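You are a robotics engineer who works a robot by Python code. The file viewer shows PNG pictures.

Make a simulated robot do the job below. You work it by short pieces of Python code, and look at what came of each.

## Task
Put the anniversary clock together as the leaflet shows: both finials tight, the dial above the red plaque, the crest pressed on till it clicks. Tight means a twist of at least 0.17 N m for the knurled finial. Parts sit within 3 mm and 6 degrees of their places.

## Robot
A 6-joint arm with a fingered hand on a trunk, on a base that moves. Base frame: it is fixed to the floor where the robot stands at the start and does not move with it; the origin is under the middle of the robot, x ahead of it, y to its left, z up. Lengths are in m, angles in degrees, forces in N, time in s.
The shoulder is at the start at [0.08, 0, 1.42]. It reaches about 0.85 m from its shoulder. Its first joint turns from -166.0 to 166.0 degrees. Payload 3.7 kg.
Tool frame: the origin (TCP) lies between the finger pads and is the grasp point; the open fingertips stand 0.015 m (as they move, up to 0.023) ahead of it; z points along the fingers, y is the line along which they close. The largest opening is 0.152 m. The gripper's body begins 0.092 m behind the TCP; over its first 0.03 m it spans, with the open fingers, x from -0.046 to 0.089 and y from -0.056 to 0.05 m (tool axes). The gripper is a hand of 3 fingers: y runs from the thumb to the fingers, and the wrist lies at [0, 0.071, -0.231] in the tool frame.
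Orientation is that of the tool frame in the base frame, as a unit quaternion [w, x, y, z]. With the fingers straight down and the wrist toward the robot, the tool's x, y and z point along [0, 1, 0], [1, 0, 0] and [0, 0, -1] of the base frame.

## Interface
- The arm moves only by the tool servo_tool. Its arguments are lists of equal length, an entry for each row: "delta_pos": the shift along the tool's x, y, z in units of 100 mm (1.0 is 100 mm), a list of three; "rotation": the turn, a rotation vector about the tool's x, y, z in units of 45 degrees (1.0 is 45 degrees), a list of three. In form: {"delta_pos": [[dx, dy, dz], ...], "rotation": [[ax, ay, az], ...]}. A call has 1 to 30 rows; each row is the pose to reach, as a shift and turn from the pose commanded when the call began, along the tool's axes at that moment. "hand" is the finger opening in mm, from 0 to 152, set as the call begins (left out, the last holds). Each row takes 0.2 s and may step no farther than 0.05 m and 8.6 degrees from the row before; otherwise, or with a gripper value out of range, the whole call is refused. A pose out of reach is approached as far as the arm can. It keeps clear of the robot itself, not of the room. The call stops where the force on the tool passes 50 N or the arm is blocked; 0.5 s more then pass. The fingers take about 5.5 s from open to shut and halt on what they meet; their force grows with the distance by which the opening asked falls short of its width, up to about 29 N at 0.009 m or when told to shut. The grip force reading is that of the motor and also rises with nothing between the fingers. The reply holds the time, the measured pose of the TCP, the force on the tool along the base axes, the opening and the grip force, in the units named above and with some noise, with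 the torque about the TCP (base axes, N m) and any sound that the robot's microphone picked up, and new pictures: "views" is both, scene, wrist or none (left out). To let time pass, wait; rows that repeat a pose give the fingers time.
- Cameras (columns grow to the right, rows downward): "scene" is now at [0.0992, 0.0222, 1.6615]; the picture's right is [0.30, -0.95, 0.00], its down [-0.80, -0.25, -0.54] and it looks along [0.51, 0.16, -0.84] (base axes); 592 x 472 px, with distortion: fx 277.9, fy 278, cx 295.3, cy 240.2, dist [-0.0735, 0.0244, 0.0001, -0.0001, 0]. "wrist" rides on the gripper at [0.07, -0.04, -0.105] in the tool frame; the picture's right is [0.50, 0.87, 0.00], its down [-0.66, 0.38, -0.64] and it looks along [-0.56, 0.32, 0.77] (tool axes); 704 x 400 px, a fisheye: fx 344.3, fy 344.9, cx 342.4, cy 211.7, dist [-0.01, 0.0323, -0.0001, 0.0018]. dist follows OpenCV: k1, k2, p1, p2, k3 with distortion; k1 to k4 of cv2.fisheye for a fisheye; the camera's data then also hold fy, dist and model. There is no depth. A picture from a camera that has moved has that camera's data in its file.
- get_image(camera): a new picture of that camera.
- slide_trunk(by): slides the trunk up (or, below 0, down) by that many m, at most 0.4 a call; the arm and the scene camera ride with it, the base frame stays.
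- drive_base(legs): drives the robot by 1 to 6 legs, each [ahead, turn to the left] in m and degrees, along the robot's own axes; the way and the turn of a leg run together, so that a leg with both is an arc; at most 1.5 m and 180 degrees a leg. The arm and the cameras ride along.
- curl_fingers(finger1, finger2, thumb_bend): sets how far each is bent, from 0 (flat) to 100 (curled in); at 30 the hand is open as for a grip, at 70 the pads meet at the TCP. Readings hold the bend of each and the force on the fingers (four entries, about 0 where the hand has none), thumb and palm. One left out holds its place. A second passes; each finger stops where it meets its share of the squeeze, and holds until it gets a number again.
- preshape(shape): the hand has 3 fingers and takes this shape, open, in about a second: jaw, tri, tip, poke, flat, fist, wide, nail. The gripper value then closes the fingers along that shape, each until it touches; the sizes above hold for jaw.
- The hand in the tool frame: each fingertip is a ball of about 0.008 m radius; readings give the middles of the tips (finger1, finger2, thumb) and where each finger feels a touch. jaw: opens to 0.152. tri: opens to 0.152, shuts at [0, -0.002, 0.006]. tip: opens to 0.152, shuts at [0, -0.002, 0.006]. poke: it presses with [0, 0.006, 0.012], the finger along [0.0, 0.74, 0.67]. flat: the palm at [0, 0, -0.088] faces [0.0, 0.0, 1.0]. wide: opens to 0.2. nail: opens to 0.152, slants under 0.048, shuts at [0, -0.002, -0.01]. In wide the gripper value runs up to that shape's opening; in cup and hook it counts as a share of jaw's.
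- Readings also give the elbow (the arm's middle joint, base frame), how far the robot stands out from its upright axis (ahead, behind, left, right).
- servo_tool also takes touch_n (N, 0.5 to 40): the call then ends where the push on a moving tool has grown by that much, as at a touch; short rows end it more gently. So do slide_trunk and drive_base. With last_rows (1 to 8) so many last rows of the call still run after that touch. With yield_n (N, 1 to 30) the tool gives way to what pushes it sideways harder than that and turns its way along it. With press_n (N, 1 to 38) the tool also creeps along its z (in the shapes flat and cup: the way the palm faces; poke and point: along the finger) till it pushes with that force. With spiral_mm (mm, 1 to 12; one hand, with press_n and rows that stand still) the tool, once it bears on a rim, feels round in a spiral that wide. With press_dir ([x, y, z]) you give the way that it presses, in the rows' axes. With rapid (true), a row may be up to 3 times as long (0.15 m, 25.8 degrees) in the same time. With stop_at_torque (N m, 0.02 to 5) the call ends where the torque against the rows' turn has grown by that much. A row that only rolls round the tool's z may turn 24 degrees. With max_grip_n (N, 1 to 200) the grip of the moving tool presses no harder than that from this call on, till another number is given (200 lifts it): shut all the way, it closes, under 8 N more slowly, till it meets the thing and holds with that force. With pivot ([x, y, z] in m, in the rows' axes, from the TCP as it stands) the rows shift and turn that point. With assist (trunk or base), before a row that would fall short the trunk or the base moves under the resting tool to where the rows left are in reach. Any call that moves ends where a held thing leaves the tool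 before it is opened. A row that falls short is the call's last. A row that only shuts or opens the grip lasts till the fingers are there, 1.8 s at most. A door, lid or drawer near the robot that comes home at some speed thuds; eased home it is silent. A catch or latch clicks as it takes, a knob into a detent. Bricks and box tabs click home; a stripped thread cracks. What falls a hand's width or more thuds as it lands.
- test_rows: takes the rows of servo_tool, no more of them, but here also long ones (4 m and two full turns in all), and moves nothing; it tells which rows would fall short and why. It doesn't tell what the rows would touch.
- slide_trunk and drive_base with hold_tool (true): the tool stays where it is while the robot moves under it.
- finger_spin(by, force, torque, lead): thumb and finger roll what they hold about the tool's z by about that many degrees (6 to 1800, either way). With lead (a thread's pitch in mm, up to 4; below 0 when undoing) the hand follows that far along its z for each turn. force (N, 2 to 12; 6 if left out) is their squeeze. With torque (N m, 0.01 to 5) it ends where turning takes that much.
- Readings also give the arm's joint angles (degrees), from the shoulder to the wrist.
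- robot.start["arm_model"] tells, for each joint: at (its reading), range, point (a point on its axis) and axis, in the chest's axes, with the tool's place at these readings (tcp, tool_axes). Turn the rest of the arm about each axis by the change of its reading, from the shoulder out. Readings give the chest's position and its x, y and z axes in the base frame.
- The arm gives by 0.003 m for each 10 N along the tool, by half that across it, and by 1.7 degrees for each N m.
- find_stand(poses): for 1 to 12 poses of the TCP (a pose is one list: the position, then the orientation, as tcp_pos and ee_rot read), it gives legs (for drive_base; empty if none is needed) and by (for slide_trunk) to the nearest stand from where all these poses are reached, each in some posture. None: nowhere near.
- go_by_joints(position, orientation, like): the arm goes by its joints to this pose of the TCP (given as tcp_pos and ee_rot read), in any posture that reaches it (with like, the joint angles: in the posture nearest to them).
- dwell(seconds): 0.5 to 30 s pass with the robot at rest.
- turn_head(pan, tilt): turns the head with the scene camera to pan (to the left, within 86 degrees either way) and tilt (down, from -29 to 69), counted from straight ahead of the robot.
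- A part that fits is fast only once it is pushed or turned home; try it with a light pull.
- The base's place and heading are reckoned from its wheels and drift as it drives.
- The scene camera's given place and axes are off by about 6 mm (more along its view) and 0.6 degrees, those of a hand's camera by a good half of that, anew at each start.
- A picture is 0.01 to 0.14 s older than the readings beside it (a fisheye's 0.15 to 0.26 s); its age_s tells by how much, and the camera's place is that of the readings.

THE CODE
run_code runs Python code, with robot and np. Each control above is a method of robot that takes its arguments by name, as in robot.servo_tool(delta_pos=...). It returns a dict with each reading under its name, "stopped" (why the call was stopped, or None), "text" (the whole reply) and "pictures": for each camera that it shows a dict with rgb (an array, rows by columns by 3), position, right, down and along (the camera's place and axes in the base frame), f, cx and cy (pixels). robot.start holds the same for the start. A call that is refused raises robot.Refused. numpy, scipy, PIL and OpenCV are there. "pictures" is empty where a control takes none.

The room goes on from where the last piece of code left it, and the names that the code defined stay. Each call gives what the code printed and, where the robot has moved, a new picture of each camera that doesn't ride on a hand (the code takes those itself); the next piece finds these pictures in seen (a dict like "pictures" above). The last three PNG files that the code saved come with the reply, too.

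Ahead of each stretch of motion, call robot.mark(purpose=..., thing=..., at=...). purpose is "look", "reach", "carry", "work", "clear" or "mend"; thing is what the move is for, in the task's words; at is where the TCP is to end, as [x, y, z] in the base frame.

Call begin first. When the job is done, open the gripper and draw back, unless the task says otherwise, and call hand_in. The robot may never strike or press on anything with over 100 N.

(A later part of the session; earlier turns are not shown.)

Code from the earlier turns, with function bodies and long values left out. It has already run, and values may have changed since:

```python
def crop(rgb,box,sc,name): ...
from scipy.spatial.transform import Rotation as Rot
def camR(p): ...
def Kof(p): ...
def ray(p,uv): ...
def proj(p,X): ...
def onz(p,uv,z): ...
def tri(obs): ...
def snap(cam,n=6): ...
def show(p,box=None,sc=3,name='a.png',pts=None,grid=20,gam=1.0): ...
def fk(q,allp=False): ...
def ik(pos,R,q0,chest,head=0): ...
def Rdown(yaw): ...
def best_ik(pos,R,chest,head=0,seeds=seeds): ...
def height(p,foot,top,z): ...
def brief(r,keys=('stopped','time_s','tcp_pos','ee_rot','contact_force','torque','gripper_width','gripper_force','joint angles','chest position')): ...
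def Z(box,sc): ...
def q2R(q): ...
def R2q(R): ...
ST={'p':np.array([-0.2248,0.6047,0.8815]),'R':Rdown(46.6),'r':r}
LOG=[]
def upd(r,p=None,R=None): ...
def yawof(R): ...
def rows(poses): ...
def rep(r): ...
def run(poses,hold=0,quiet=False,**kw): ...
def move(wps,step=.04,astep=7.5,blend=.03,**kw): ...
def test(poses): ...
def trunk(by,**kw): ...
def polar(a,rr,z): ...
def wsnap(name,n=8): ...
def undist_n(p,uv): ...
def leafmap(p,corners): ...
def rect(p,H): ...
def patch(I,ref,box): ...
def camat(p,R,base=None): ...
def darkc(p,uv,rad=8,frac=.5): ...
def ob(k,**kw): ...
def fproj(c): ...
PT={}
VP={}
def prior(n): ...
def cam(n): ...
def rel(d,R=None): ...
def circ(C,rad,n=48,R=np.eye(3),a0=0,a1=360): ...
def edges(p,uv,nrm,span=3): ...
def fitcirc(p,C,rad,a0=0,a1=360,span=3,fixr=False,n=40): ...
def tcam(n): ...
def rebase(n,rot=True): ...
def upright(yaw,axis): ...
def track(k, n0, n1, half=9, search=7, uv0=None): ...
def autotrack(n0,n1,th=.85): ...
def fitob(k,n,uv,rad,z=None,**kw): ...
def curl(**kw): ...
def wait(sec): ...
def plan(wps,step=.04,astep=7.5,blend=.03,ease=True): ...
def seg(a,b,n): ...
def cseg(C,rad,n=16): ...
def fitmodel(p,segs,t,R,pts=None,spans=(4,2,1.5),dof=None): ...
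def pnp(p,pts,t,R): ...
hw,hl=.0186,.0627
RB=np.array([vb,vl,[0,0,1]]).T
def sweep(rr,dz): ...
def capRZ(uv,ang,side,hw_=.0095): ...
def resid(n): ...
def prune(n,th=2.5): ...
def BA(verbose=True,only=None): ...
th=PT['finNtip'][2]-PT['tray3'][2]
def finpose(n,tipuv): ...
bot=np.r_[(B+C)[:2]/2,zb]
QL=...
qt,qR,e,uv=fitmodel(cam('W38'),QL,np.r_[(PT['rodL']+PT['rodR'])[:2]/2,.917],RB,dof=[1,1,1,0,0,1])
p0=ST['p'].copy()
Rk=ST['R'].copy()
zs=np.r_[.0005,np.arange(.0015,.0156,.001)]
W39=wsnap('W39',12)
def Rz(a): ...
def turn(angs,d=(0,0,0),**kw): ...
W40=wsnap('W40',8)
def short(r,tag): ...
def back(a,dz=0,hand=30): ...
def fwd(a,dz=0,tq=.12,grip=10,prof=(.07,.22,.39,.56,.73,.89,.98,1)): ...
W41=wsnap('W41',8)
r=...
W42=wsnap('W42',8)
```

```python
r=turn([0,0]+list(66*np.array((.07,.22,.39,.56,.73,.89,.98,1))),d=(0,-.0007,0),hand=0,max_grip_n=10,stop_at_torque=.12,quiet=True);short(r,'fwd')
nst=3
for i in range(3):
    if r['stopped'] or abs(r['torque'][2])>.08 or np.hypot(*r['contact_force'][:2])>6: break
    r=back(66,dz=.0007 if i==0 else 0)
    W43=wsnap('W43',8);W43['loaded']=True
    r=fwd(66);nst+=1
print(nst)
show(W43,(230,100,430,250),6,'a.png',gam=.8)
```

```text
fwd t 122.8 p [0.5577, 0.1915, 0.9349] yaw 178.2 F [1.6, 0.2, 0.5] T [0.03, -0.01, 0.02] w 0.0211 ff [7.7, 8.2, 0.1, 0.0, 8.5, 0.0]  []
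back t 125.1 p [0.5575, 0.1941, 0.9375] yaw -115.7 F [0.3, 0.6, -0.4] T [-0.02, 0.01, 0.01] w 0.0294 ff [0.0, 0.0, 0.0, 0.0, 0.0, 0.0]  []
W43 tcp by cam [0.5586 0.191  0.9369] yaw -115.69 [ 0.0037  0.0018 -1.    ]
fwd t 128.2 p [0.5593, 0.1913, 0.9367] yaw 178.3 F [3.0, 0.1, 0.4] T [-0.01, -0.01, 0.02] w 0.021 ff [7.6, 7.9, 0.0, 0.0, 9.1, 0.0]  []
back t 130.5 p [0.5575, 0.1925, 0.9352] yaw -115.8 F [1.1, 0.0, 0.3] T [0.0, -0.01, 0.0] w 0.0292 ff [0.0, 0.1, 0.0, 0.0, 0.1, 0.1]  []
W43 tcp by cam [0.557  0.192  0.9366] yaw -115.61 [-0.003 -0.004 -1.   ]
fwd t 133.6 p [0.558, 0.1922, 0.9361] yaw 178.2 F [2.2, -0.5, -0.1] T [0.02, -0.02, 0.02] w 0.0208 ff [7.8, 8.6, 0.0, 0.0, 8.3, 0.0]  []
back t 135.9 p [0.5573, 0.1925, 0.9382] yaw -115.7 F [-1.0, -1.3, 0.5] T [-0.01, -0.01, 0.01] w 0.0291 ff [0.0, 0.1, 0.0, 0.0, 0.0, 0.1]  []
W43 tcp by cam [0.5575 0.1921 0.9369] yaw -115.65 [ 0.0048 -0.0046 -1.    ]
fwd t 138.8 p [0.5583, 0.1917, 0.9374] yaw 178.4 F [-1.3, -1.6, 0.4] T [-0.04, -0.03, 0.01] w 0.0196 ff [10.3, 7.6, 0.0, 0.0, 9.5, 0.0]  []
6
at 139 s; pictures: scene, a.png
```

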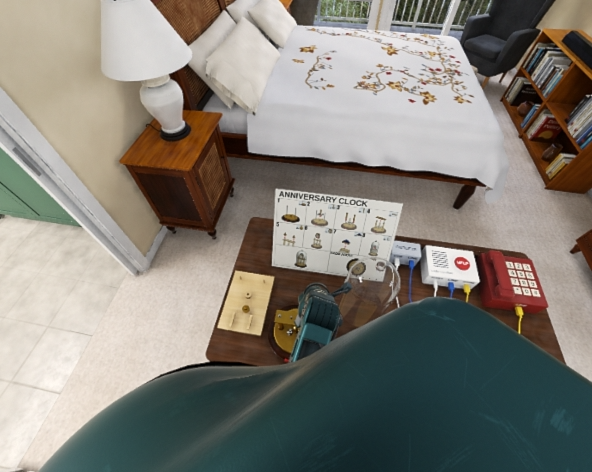

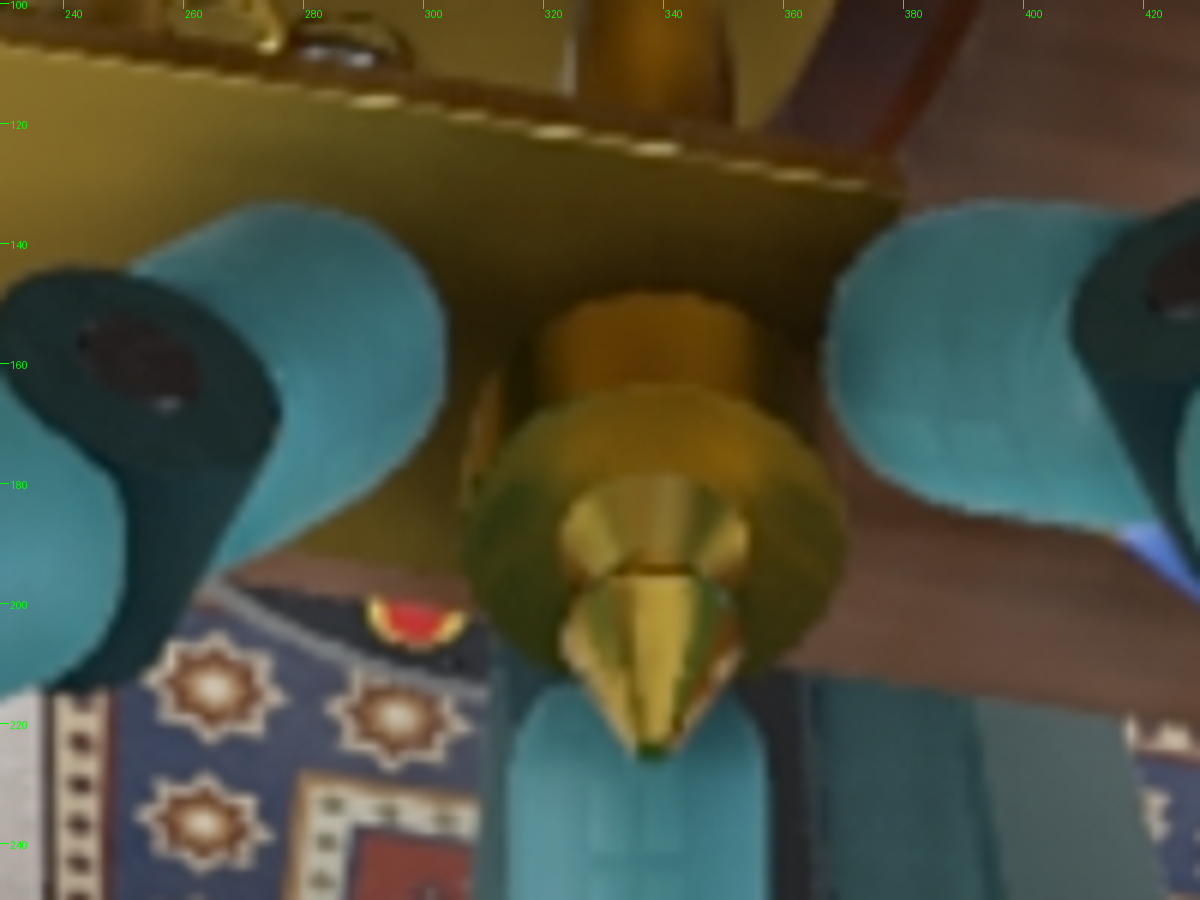

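```python
for i in range(4):
    r=back(66)
    W43=wsnap('W43',8);W43['loaded']=True
    r=fwd(66);nst+=1
    if r['stopped'] or abs(r['torque'][2])>.08 or np.hypot(*r['contact_force'][:2])>6: break
print(nst)
show(W43,(230,100,430,250),6,'a.png',gam=.8)
```

```text
back t 141.3 p [0.5584, 0.1931, 0.9369] yaw -115.7 F [0.6, -0.3, -1.4] T [-0.02, 0.01, 0.01] w 0.0298 ff [0.0, 0.0, 0.0, 0.0, 0.0, 0.0]  []
W43 tcp by cam [0.5583 0.192  0.9369] yaw -115.62 [ 0.0014 -0.0026 -1.    ]
fwd t 144.2 p [0.5585, 0.1926, 0.937] yaw 178.1 F [3.7, 0.6, -1.1] T [-0.01, -0.07, -0.01] w 0.0213 ff [7.3, 7.5, 0.0, 0.0, 9.6, 0.0]  []
back t 146.6 p [0.5573, 0.1927, 0.936] yaw -115.7 F [-0.7, 0.0, 0.6] T [-0.03, 0.01, 0.03] w 0.0294 ff [0.1, 0.1, 0.0, 0.0, 0.0, 0.0]  []
W43 tcp by cam [0.5574 0.1919 0.936 ] yaw -115.57 [ 0.0003 -0.0011 -1.    ]
fwd t 149.5 p [0.5577, 0.1921, 0.9365] yaw 178.1 F [1.3, -3.0, 0.2] T [-0.04, -0.01, 0.02] w 0.0215 ff [9.1, 6.9, 0.1, 0.1, 9.3, 0.0]  []
back t 151.8 p [0.5577, 0.1932, 0.9374] yaw -115.7 F [0.3, -0.6, 0.7] T [0.01, 0.01, 0.01] w 0.0293 ff [0.0, 0.0, 0.1, 0.1, 0.1, 0.1]  []
W43 tcp by cam [0.5578 0.1922 0.9368] yaw -115.62 [ 0.0038 -0.0028 -1.    ]
fwd t 154.8 p [0.5595, 0.193, 0.9364] yaw 177.9 F [2.8, -0.8, 0.6] T [-0.03, -0.04, 0.06] w 0.021 ff [9.8, 8.2, 0.0, 0.1, 8.5, 0.1]  []
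back t 157.2 p [0.5562, 0.1926, 0.938] yaw -115.7 F [-0.4, 0.2, 0.2] T [0.01, -0.02, 0.02] w 0.0298 ff [0.1, 0.1, 0.0, 0.0, 0.0, 0.0]  []
W43 tcp by cam [0.5576 0.1911 0.9371] yaw -115.70 [ 0.0043  0.0008 -1.    ]
fwd t 160.3 p [0.5586, 0.1934, 0.9366] yaw 178.2 F [2.6, -1.2, 0.1] T [-0.02, -0.04, 0.04] w 0.0203 ff [8.7, 7.5, 0.1, 0.0, 8.5, 0.1]  []
10
at 160 s; pictures: scene, a.png
```

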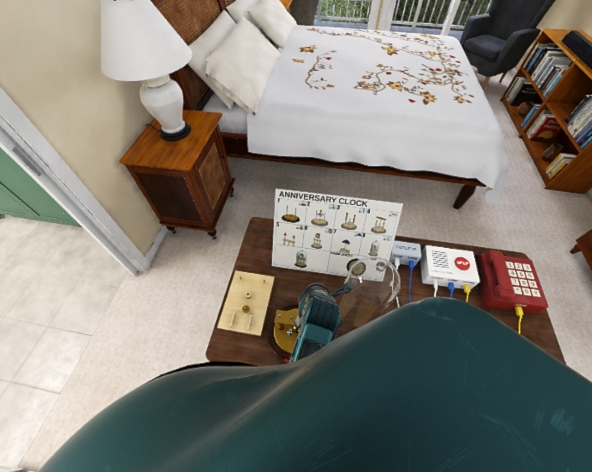

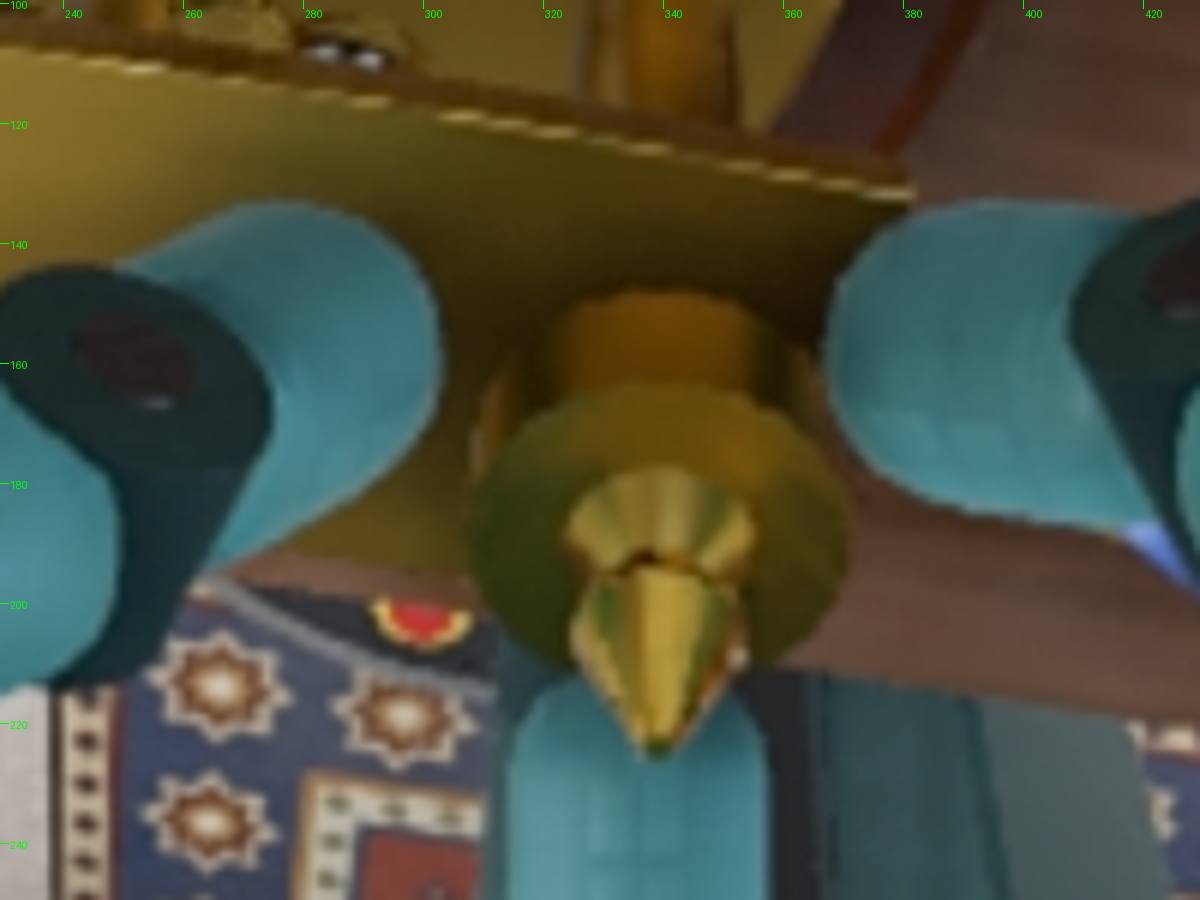

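```python
def gap(n,tipuv,sg=-1,segs=QL):
    c_=cam(n);qt,qR,e,uv=fitmodel(c_,segs,np.r_[(PT['rodL']+PT['rodR'])[:2]/2,.9183],RB,dof=[1,1,1,0,0,1],spans=(5,2,1.5))
    ax=qt+qR@[0,.05*sg,0];d_=ray(c_,tipuv);o=c_['position'];t=np.dot(ax[:2]-o[:2],d_[:2])/np.dot(d_[:2],d_[:2]);X=o+t*d_
    print(n,'plate',qt,round(e,2),'gap mm',round((X[2]-qt[2]-th)*1e3,2));return uv
k43=Z((230,100),6)
gap('W41',k43(661,780));gap('W42',k43(651,773));uv=gap('W43',k43(657,748))
show(W43,(80,60,430,250),4,'b.png',gam=.8,pts=uv)
for i in range(3):
    r=back(66,dz=-.0002)
    W44=wsnap('W44',8);W44['loaded']=True
    r=fwd(66);nst+=1
    if r['stopped'] or abs(r['torque'][2])>.08 or np.hypot(*r['contact_force'][:2])>6: break
print(nst)
show(W44,(230,100,430,250),6,'a.png',gam=.8)
```

```text
W41 plate [0.567  0.2406 0.9185] 0.57 gap mm 4.13
W42 plate [0.5659 0.241  0.9176] 0.59 gap mm 4.32
W43 plate [0.5658 0.2415 0.9163] 0.76 gap mm 5.09
back t 162.5 p [0.5585, 0.1931, 0.9385] yaw -115.9 F [0.4, -0.3, 0.2] T [0.01, -0.01, -0.01] w 0.0286 ff [0.0, 0.1, 0.1, 0.0, 0.0, 0.1]  []
W44 tcp by cam [0.5588 0.1915 0.9379] yaw -115.97 [ 0.0025  0.0032 -1.    ]
fwd t 165.6 p [0.5588, 0.1913, 0.9377] yaw 178.2 F [2.4, -1.7, 0.1] T [-0.02, -0.04, 0.04] w 0.0196 ff [7.1, 7.3, 0.0, 0.0, 8.1, 0.0]  []
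back t 168.1 p [0.5578, 0.1934, 0.9366] yaw -115.8 F [0.2, -0.3, 0.2] T [0.0, -0.02, -0.02] w 0.0274 ff [0.0, 0.0, 0.1, 0.0, 0.3, 0.0]  []
W44 tcp by cam [0.5552 0.1913 0.9358] yaw -115.71 [ 0.0009  0.0028 -1.    ]
fwd t 171.1 p [0.5595, 0.1926, 0.9367] yaw 178.4 F [0.9, 0.7, -0.7] T [-0.01, -0.04, 0.04] w 0.02 ff [7.0, 7.1, 0.0, 0.0, 8.1, 0.0]  []
back t 173.4 p [0.558, 0.1932, 0.9362] yaw -115.4 F [0.3, -0.5, 0.0] T [-0.01, -0.05, 0.0] w 0.0282 ff [0.0, 0.0, 0.0, 0.0, 0.3, 0.1]  []
W44 tcp by cam [0.5572 0.1917 0.9349] yaw -115.42 [ 0.0031  0.0004 -1.    ]
fwd t 176.3 p [0.5576, 0.1922, 0.9361] yaw 178.2 F [2.2, -0.1, -0.8] T [-0.01, 0.01, 0.03] w 0.0193 ff [8.3, 9.0, 0.1, 0.0, 8.9, 0.0]  []
13
at 176 s; pictures: scene, b.png, a.png
```

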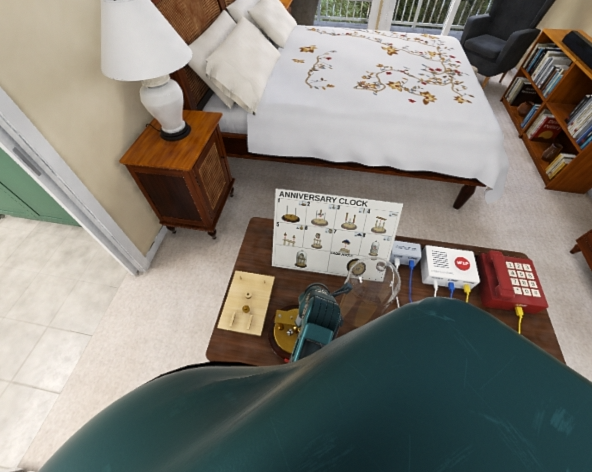

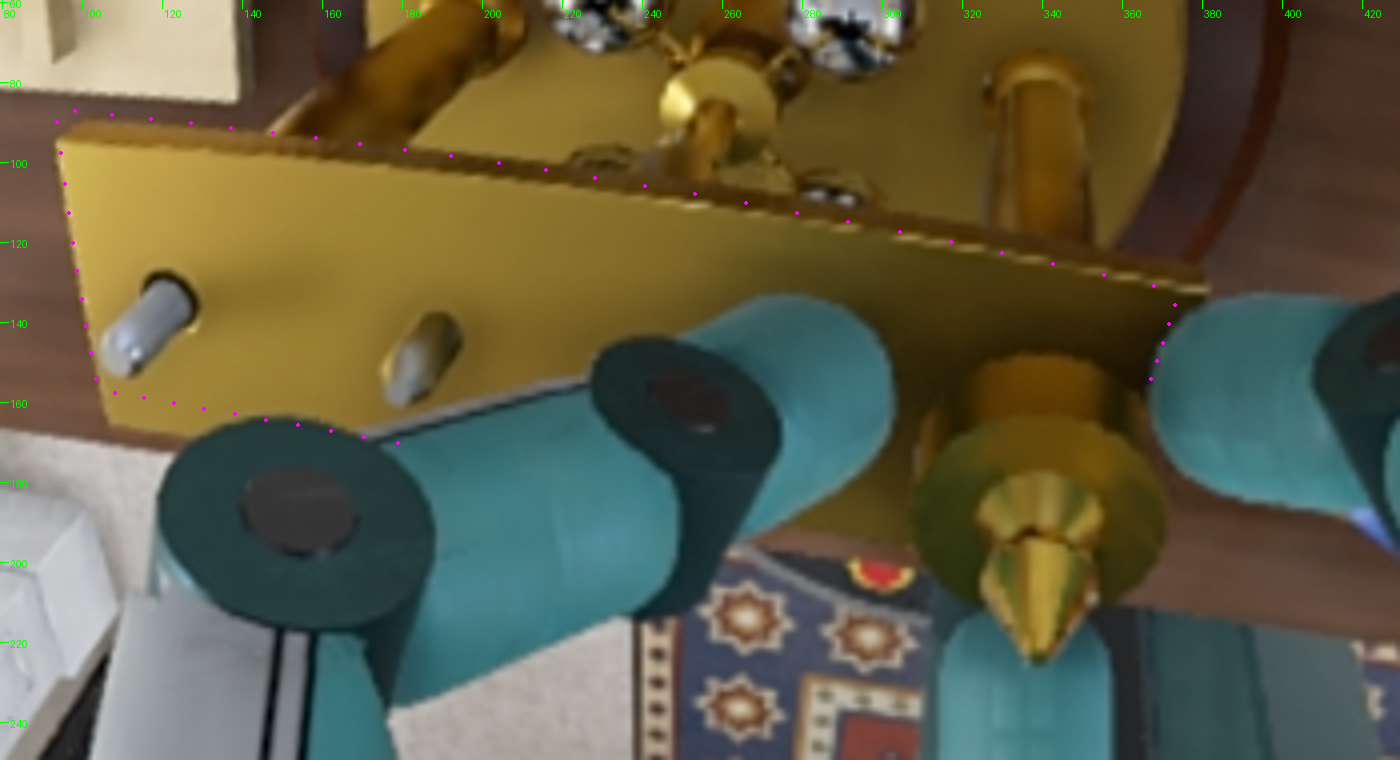

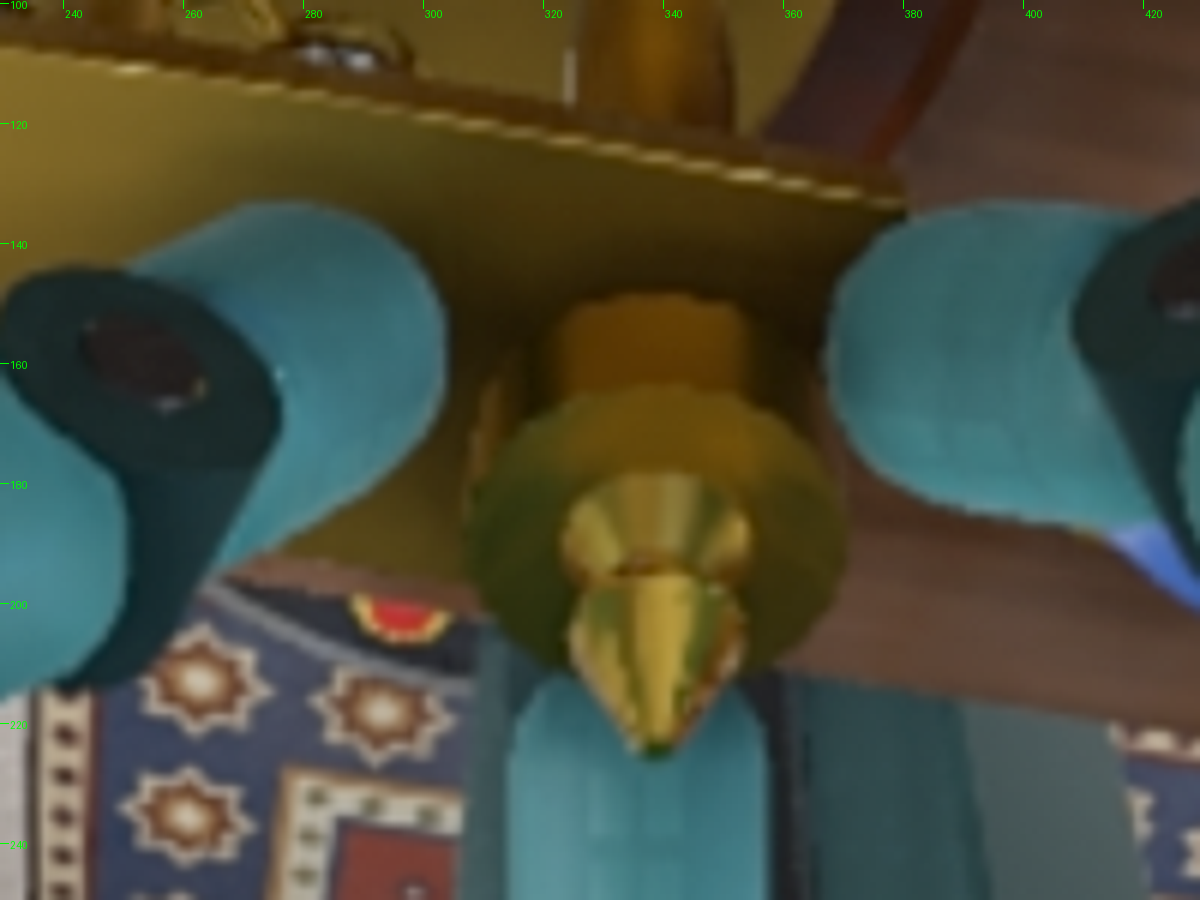

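```python
QL2=[seg([hw,-.06,0],[hw,.06,0],24),seg([-hw,.045,0],[-hw,.06,0],6),seg([-.017,hl,0],[.017,hl,0],10),cseg(np.array([0,.05,0]),.0036)]
def gap(n,tipuv,sg=-1,segs=QL2,yaws=(0,1,2,3,4)):
    c_=cam(n);best=None
    for y in yaws:
        Ry=Rz(y)@RB;o_=np.r_[PT['rodR' if sg<0 else 'rodL'][:2],.9183]-Ry@[0,.05*sg,0]
        f=fitmodel(c_,segs,o_,Ry,dof=[1,1,1,0,0,1],spans=(3,2,1.5))
        if best is None or f[2]<best[2]: best=f
    qt,qR,e,uv=best
    ax=qt+qR@[0,.05*sg,0];d_=ray(c_,tipuv);o=c_['position'];t=np.dot(ax[:2]-o[:2],d_[:2])/np.dot(d_[:2],d_[:2]);X=o+t*d_
    print(n,'plate',qt,round(e,2),'tcp above plate',round(prior(n)[0][2]-qt[2],4),'gap mm',round((X[2]-qt[2]-th)*1e3,2));return uv
gap('W39',Z((95,60),4.3)(1047,708));gap('W41',k43(661,780));gap('W42',k43(651,773));gap('W43',k43(657,748));uv=gap('W44',k43(656,750))
show(W44,(80,60,430,250),4,'b.png',gam=.8,pts=uv)
for l in LOG[-6:]: print(l[2].get('touch'),l[2]['fingertips'])
```

```text
W39 plate [0.5667 0.2382 0.9187] 0.23 tcp above plate 0.0178 gap mm 4.56
W41 plate [0.5666 0.239  0.9206] 0.28 tcp above plate 0.0148 gap mm 3.49
W42 plate [0.5659 0.2395 0.9196] 0.23 tcp above plate 0.0166 gap mm 3.95
W43 plate [0.5656 0.2389 0.9196] 0.27 tcp above plate 0.0175 gap mm 3.57
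W44 plate [0.5661 0.2379 0.9201] 0.26 tcp above plate 0.0148 gap mm 1.13
None [[0.02, 0.0118, 0.0058], [-0.02, 0.0122, 0.0065], [0.0, -0.0229, 0.0052]]
[[0.0116, 0.0066, 0.006], [-0.0105, 0.006, 0.0065], [0.0, -0.0107, 0.0067]] [[0.0165, 0.0095, 0.0058], [-0.0151, 0.0092, 0.0066], [-0.0001, -0.0162, 0.0062]]
None [[0.0196, 0.0114, 0.0061], [-0.0205, 0.0103, 0.0066], [-0.0001, -0.0231, 0.0073]]
[[0.0117, 0.0072, 0.006], [-0.01, 0.0065, 0.0066], [0.0004, -0.0119, 0.0054]] [[0.016, 0.0099, 0.0059], [-0.0151, 0.0086, 0.0056], [-0.0002, -0.0176, 0.0055]]
None [[0.02, 0.0123, 0.0056], [-0.02, 0.0108, 0.0072], [-0.0001, -0.0229, 0.007]]
[[0.012, 0.0062, 0.0066], [-0.0107, 0.0056, 0.0056], [-0.0009, -0.0121, 0.0058]] [[0.0158, 0.0085, 0.006], [-0.0152, 0.0083, 0.0063], [-0.0003, -0.0169, 0.0058]]
at 176 s; pictures: b.png
```

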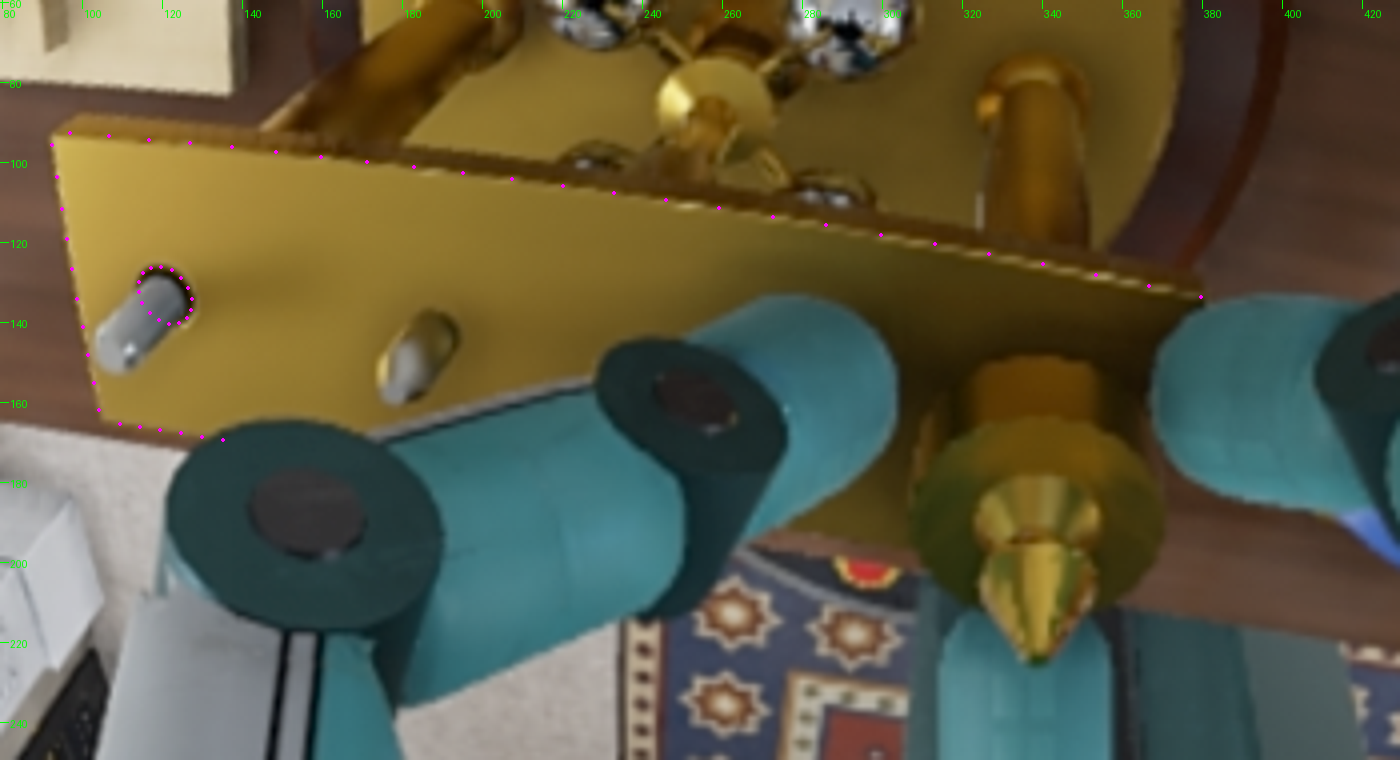

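```python
for i in range(5):
    r=back(63 if i==0 else 64,dz=.0005 if i==0 else 0)
    W44=wsnap('W44',8);W44['loaded']=True
    r=fwd(64);nst+=1
    if r['stopped'] or abs(r['torque'][2])>.08 or np.hypot(*r['contact_force'][:2])>6: break
print(nst)
show(W44,(230,100,430,250),6,'a.png',gam=.8)
```

```text
back t 178.8 p [0.557, 0.1939, 0.9362] yaw -118.7 F [0.5, -0.4, -1.4] T [-0.02, 0.0, 0.03] w 0.0278 ff [0.0, 0.1, 0.1, 0.0, 0.0, 0.0]  []
W44 tcp by cam [0.5576 0.1936 0.9368] yaw -118.75 [-0.0028 -0.0026 -1.    ]
fwd t 181.8 p [0.5585, 0.1922, 0.9351] yaw 177.0 F [1.5, -1.4, 0.0] T [0.0, -0.03, 0.05] w 0.0196 ff [8.8, 8.0, 0.1, 0.1, 8.5, 0.0]  []
back t 184.2 p [0.5579, 0.1944, 0.9378] yaw -119.0 F [0.2, -0.2, 0.8] T [0.0, 0.03, 0.03] w 0.0278 ff [0.0, 0.1, 0.1, 0.0, 0.0, 0.0]  []
W44 tcp by cam [0.5592 0.1922 0.9369] yaw -118.85 [-0.0008 -0.0053 -1.    ]
fwd t 187.1 p [0.5587, 0.1938, 0.936] yaw 177.1 F [2.0, -2.0, 1.2] T [0.0, -0.01, 0.01] w 0.0194 ff [10.3, 8.6, 0.1, 0.1, 9.8, 0.1]  []
back t 189.4 p [0.5576, 0.1928, 0.937] yaw -118.7 F [0.2, 0.0, 0.1] T [-0.01, -0.05, -0.03] w 0.0301 ff [0.1, 0.1, 0.0, 0.1, 0.0, 0.0]  []
W44 tcp by cam [0.5574 0.1922 0.9371] yaw -118.66 [-0.0016 -0.0023 -1.    ]
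fwd t 192.4 p [0.5584, 0.1922, 0.9355] yaw 177.0 F [0.5, -0.6, 0.6] T [-0.03, -0.02, 0.05] w 0.0219 ff [6.4, 5.9, 0.0, 0.0, 4.9, 0.1]  []
back t 194.8 p [0.558, 0.1926, 0.937] yaw -118.7 F [-0.3, -0.1, 0.8] T [0.0, -0.04, 0.03] w 0.0281 ff [0.0, 0.0, 0.0, 0.0, 0.0, 0.1]  []
W44 tcp by cam [0.557  0.1923 0.9366] yaw -118.68 [-0.0019 -0.0025 -1.    ]
fwd t 197.7 p [0.5588, 0.192, 0.9372] yaw 177.1 F [1.9, -1.8, -0.3] T [-0.03, -0.04, 0.03] w 0.0194 ff [8.4, 7.0, 0.1, 0.1, 8.2, 0.0]  []
back t 200.0 p [0.5562, 0.1917, 0.9368] yaw -118.6 F [-0.3, -0.5, -0.2] T [0.01, 0.0, -0.02] w 0.0294 ff [0.0, 0.0, 0.1, 0.1, 0.0, 0.2]  []
W44 tcp by cam [0.5586 0.1917 0.9368] yaw -118.78 [ 0.0025 -0.005  -1.    ]
fwd t 203.1 p [0.5578, 0.1926, 0.9359] yaw 177.1 F [1.0, -0.7, -0.6] T [0.01, 0.0, 0.06] w 0.0212 ff [7.7, 7.8, 0.0, 0.1, 9.2, 0.0]  []
18
at 203 s; pictures: scene, a.png
```

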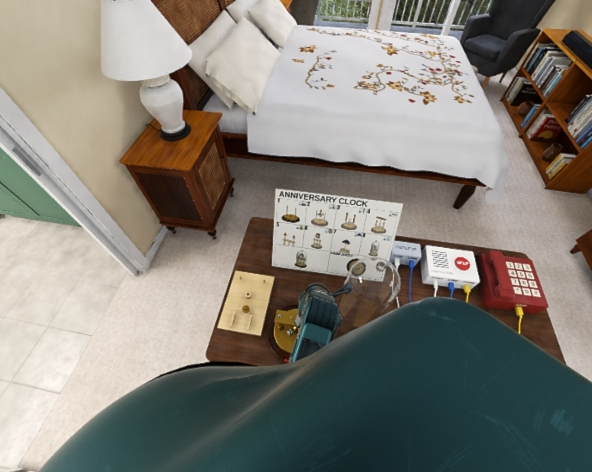

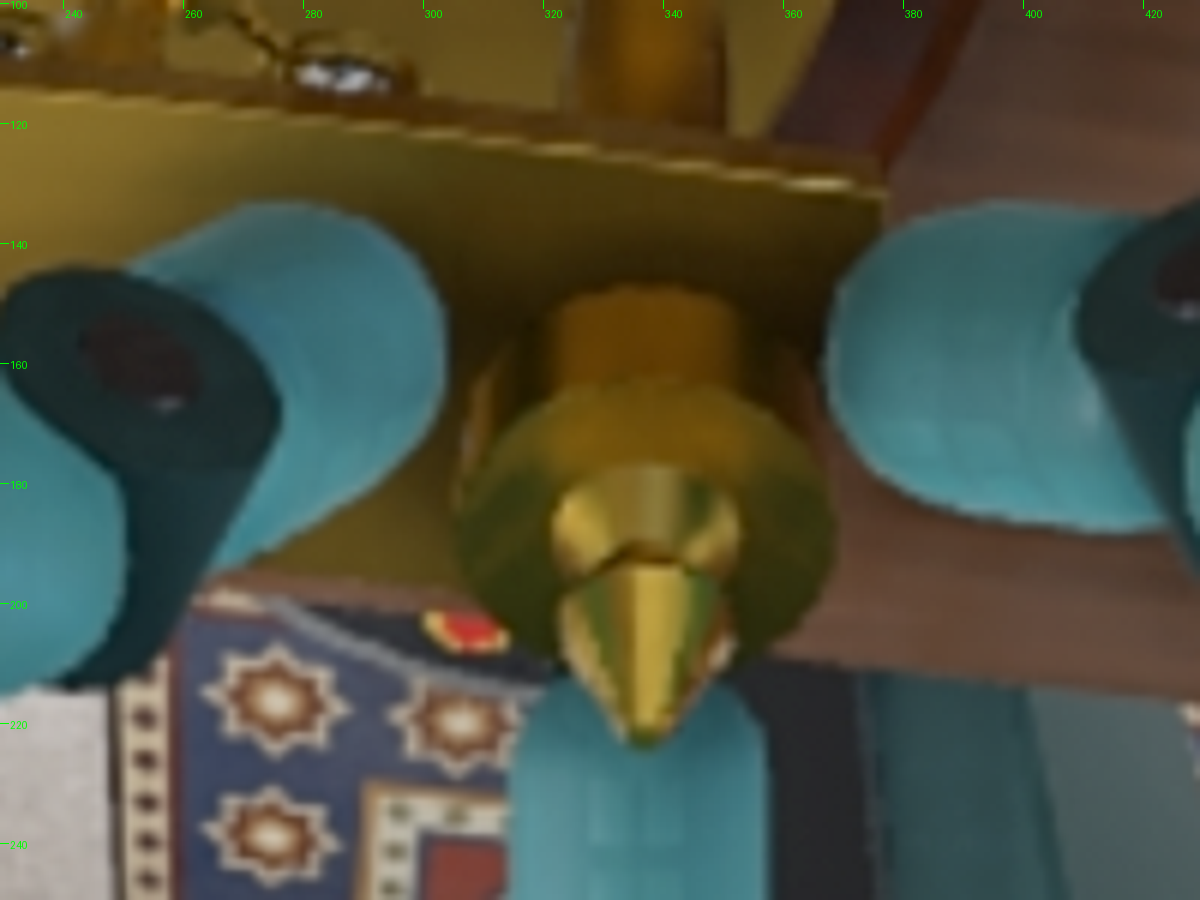

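```python
gap('W44',k43(644,738),yaws=(3,4,5,6,7))
for i in range(4):
    r=back(64)
    W45=wsnap('W45',8);W45['loaded']=True
    r=fwd(64);nst+=1
    if r['stopped'] or abs(r['torque'][2])>.1 or np.hypot(*r['contact_force'][:2])>6: break
print(nst)
show(W45,(230,100,430,250),6,'a.png',gam=.8)
```

```text
W44 plate [0.5632 0.2426 0.9164] 0.36 tcp above plate 0.0204 gap mm 3.28
back t 205.6 p [0.559, 0.1928, 0.9368] yaw -118.6 F [0.0, 0.5, 0.1] T [-0.03, 0.01, -0.03] w 0.0307 ff [0.0, 0.0, 0.0, 0.1, 0.0, 0.0]  []
W45 tcp by cam [0.5586 0.192  0.937 ] yaw -118.62 [ 0.0028 -0.0043 -1.    ]
fwd t 209.1 p [0.5596, 0.192, 0.9369] yaw 177.6 F [0.3, -2.2, -2.0] T [-0.03, 0.0, 0.01] w 0.0222 ff [5.9, 4.5, 0.0, 0.0, 4.5, 0.1]  []
back t 211.9 p [0.5575, 0.1934, 0.936] yaw -119.0 F [0.4, 0.3, -0.1] T [-0.01, 0.04, -0.01] w 0.0283 ff [0.1, 0.0, 0.0, 0.1, 0.1, 0.1]  []
W45 tcp by cam [0.5567 0.1915 0.9363] yaw -119.05 [-0.0003  0.0022 -1.    ]
fwd t 215.8 p [0.5575, 0.1922, 0.9358] yaw 177.4 F [1.3, -2.3, -2.2] T [-0.03, -0.01, 0.05] w 0.0204 ff [7.2, 5.5, 0.0, 0.0, 7.3, 0.0]  []
back t 218.9 p [0.5585, 0.1934, 0.9358] yaw -119.1 F [-0.1, 0.4, 0.4] T [0.0, 0.01, 0.03] w 0.0286 ff [0.1, 0.0, 0.1, 0.1, 0.0, 0.0]  []
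W45 tcp by cam [0.5567 0.1916 0.9364] yaw -118.99 [-0.0034 -0.0019 -1.    ]
fwd t 222.0 p [0.5593, 0.1927, 0.9376] yaw 177.3 F [1.7, -1.9, -0.2] T [-0.03, -0.03, 0.05] w 0.0207 ff [6.7, 5.6, 0.0, 0.0, 6.8, 0.1]  []
back t 224.5 p [0.5571, 0.1921, 0.9373] yaw -118.9 F [1.0, -0.3, -0.6] T [-0.01, 0.0, 0.0] w 0.0291 ff [0.1, 0.1, 0.0, 0.0, 0.0, 0.0]  []
W45 tcp by cam [0.5574 0.1908 0.9372] yaw -118.78 [-0.0024  0.0006 -1.    ]
fwd t 227.6 p [0.5581, 0.1925, 0.9364] yaw 177.4 F [2.3, -0.9, 0.6] T [-0.04, -0.03, 0.02] w 0.0204 ff [8.3, 7.2, 0.1, 0.0, 9.4, 0.0]  []
22
at 228 s; pictures: scene, a.png
```

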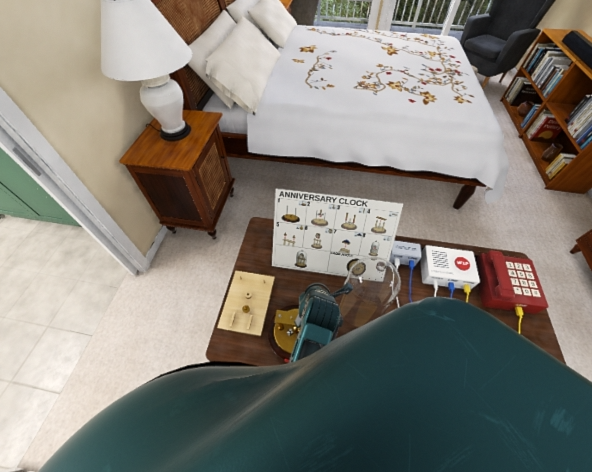

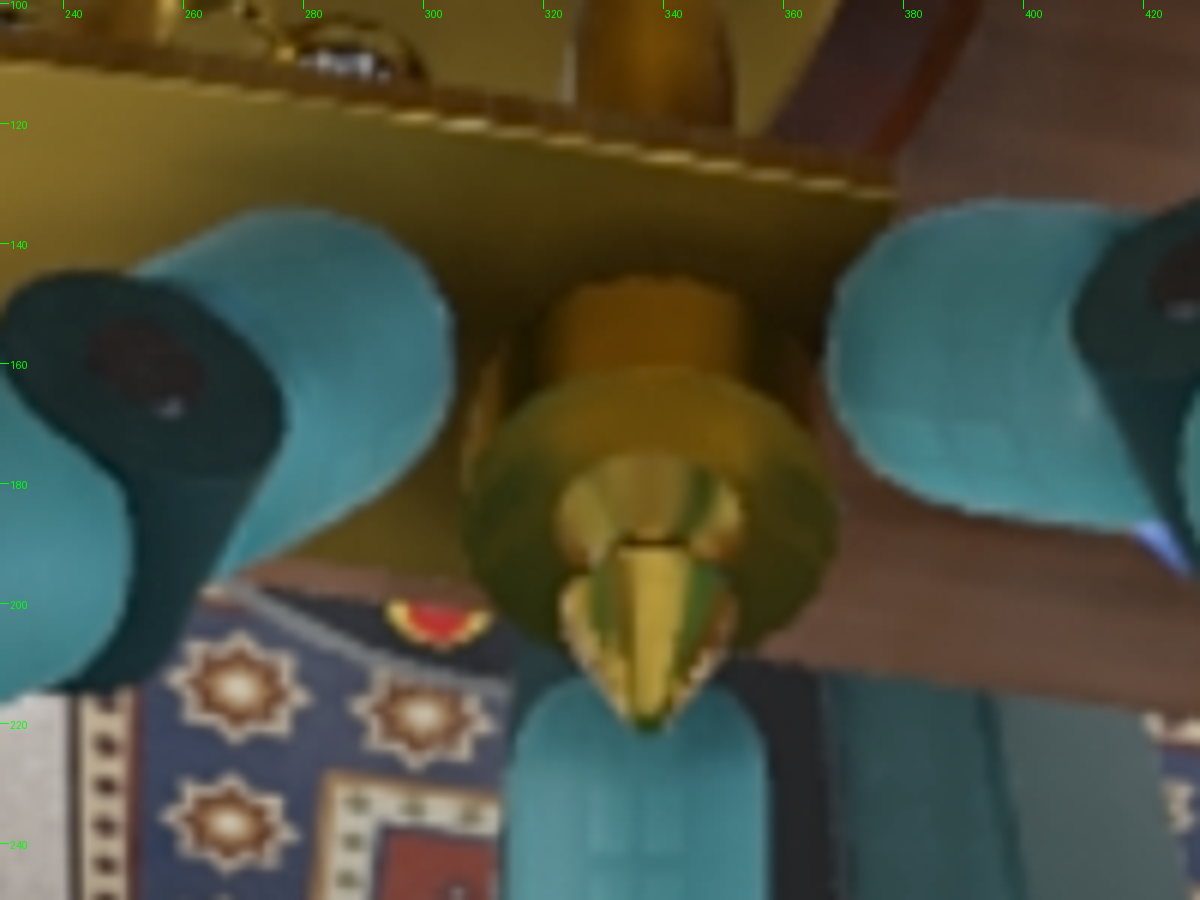

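```python
for i in range(4):
    r=back(64,dz=-.0012 if i==0 else 0)
    W45=wsnap('W45',8);W45['loaded']=True
    r=fwd(64);nst+=1
    if r['stopped'] or abs(r['torque'][2])>.1 or np.hypot(*r['contact_force'][:2])>6: break
print(nst)
show(W45,(230,100,430,250),6,'a.png',gam=.8)
W46=wsnap('W46',8);W46['loaded']=True
show(W46,None,2,'w.png',grid=50)
```

```text
back t 230.1 p [0.557, 0.1942, 0.9363] yaw -118.8 F [-0.1, -0.4, 0.7] T [-0.04, 0.01, 0.03] w 0.0288 ff [0.1, 0.0, 0.1, 0.0, 0.0, 0.0]  []
W45 tcp by cam [0.5573 0.1915 0.9364] yaw -118.70 [ 0.0011 -0.001  -1.    ]
fwd t 233.1 p [0.5585, 0.1936, 0.9343] yaw 176.9 F [2.0, 0.5, -0.2] T [0.0, -0.02, 0.02] w 0.0206 ff [8.4, 9.0, 0.0, 0.0, 8.8, 0.0]  []
back t 235.6 p [0.5572, 0.1919, 0.9355] yaw -118.8 F [-0.5, -0.2, 1.1] T [-0.03, 0.02, -0.01] w 0.03 ff [0.1, 0.1, 0.0, 0.0, 0.1, 0.0]  []
W45 tcp by cam [0.557  0.1911 0.9365] yaw -118.73 [-0.0022  0.0002 -1.    ]
fwd t 239.1 p [0.5572, 0.1915, 0.9352] yaw 177.2 F [-1.0, -2.0, 0.4] T [-0.03, -0.01, 0.03] w 0.0201 ff [9.7, 8.8, 0.0, 0.0, 7.6, 0.0]  []
back t 242.1 p [0.5577, 0.1923, 0.9354] yaw -119.0 F [0.1, 0.3, 0.2] T [-0.02, 0.01, -0.01] w 0.03 ff [0.0, 0.0, 0.0, 0.1, 0.1, 0.1]  []
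W45 tcp by cam [0.5598 0.1914 0.9367] yaw -118.94 [ 0.0012 -0.0036 -1.    ]
fwd t 244.8 p [0.5577, 0.1921, 0.9341] yaw -156.5 F [-0.1, -0.8, 0.3] T [0.02, 0.04, 0.11] w 0.0213 ff [9.3, 9.3, 0.0, 0.1, 8.3, 0.1] stopped in row 7: the torque grew by the amount asked; the commanded pose is now the measured one []
25
W46 tcp by cam [0.5574 0.1901 0.9345] yaw -156.47 [-0.0034  0.0037 -1.    ]
at 245 s; pictures: scene, a.png, w.png
```

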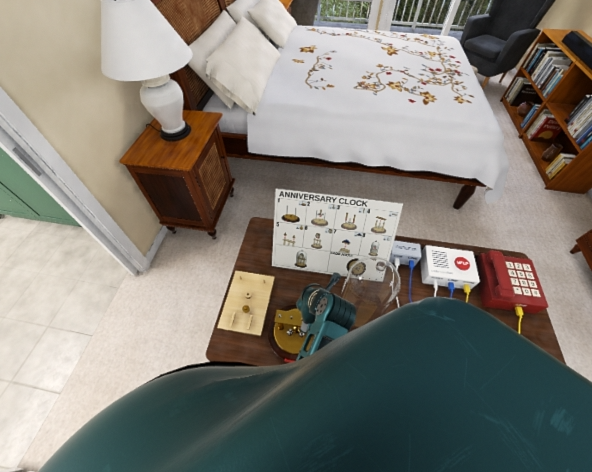

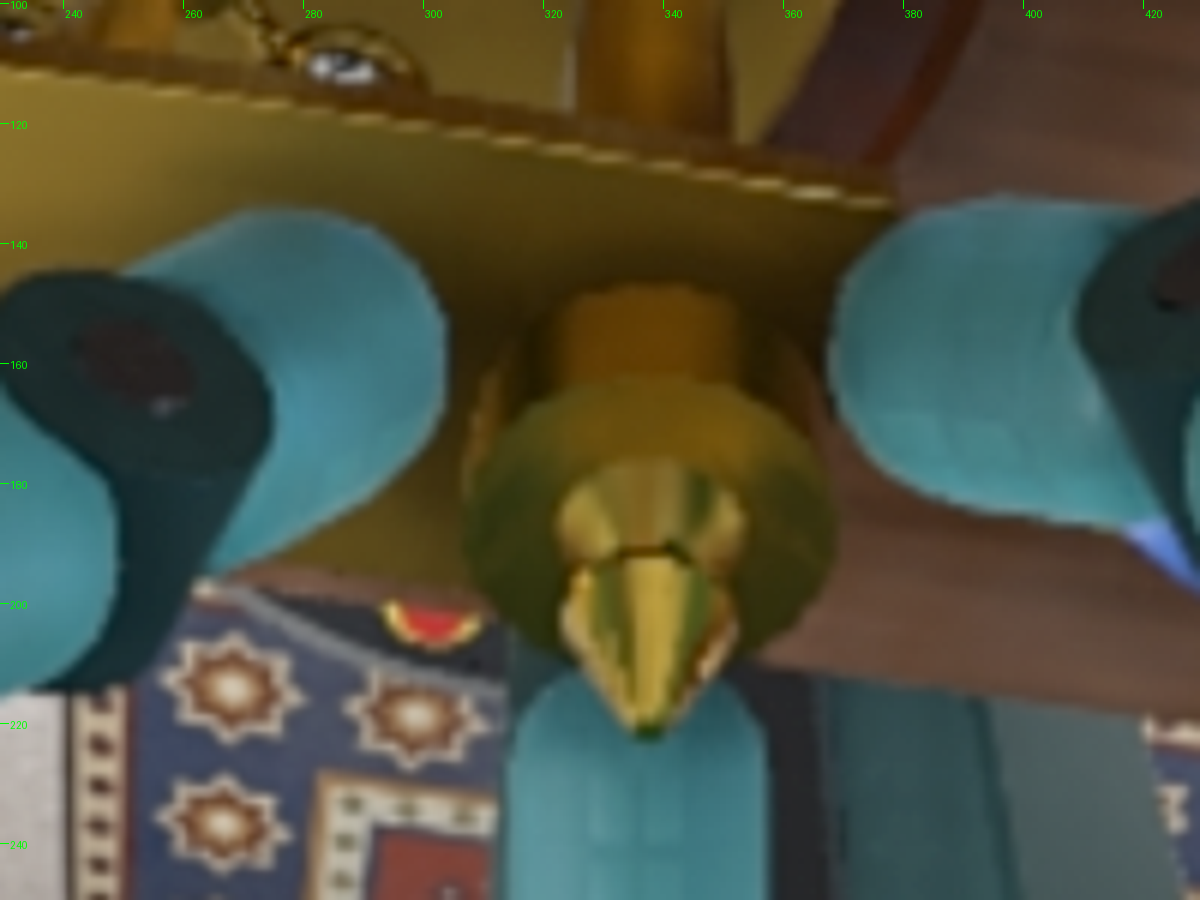

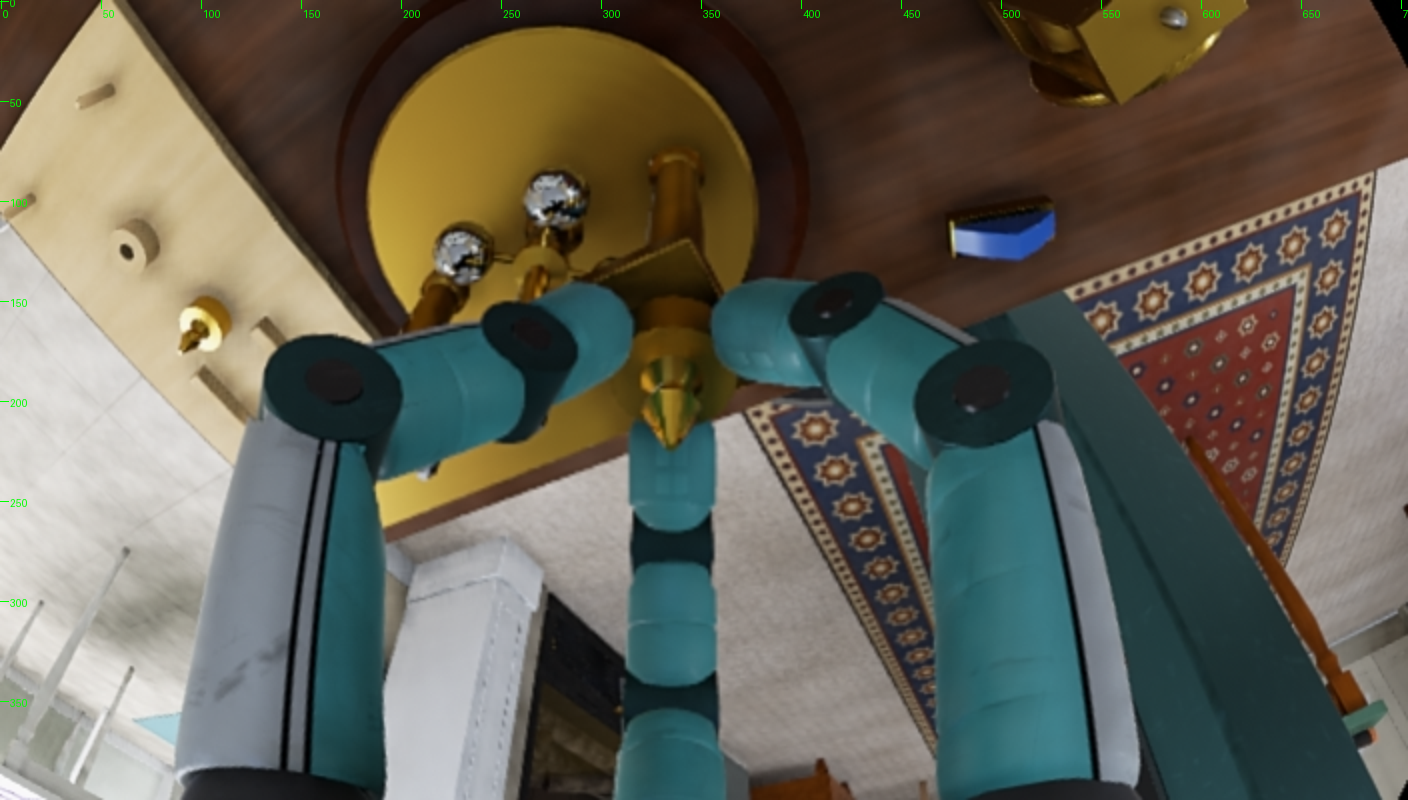

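```python
r=turn([0]+list(np.arange(2,25,2.)),hand=0,max_grip_n=16,stop_at_torque=.14)
W47=wsnap('W47',8);W47['loaded']=True
show(W47,None,2,'w.png',grid=50)
```

```text
t=249.6 stop=stopped in row 10: the torque grew by the amount asked; the commanded pose is now the measured one p=[0.5577, 0.192, 0.934] cmd=[0.5577 0.192  0.934 ] yaw=-172.8 z=[ 0.0011  0.0043 -1.    ] F=[0.2, -0.1, 0.2] T=[-0.02, -0.01, 0.14] w=0.0213 g=15.7 ff=[14.5, 14.2, 0.0, 0.1, 14.2, 0.1] q=[69.0, -8.0, 0.0, 112.8, 20.0, -69.9, 149.5] chest=1.4745
   > touch: [[0.0096, 0.006, 0.006], [-0.011, 0.0063, 0.0058], [-0.0002, -0.0125, 0.005]]
   > joints allow a turn about the tool's z of: [10.0, -70.0]
   > stopped in row 10: the torque grew by the amount asked; the commanded pose is now the measured one
W47 tcp by cam [0.5574 0.1907 0.9343] yaw -172.80 [ 0.0018  0.0041 -1.    ]
at 250 s; pictures: scene, w.png
```

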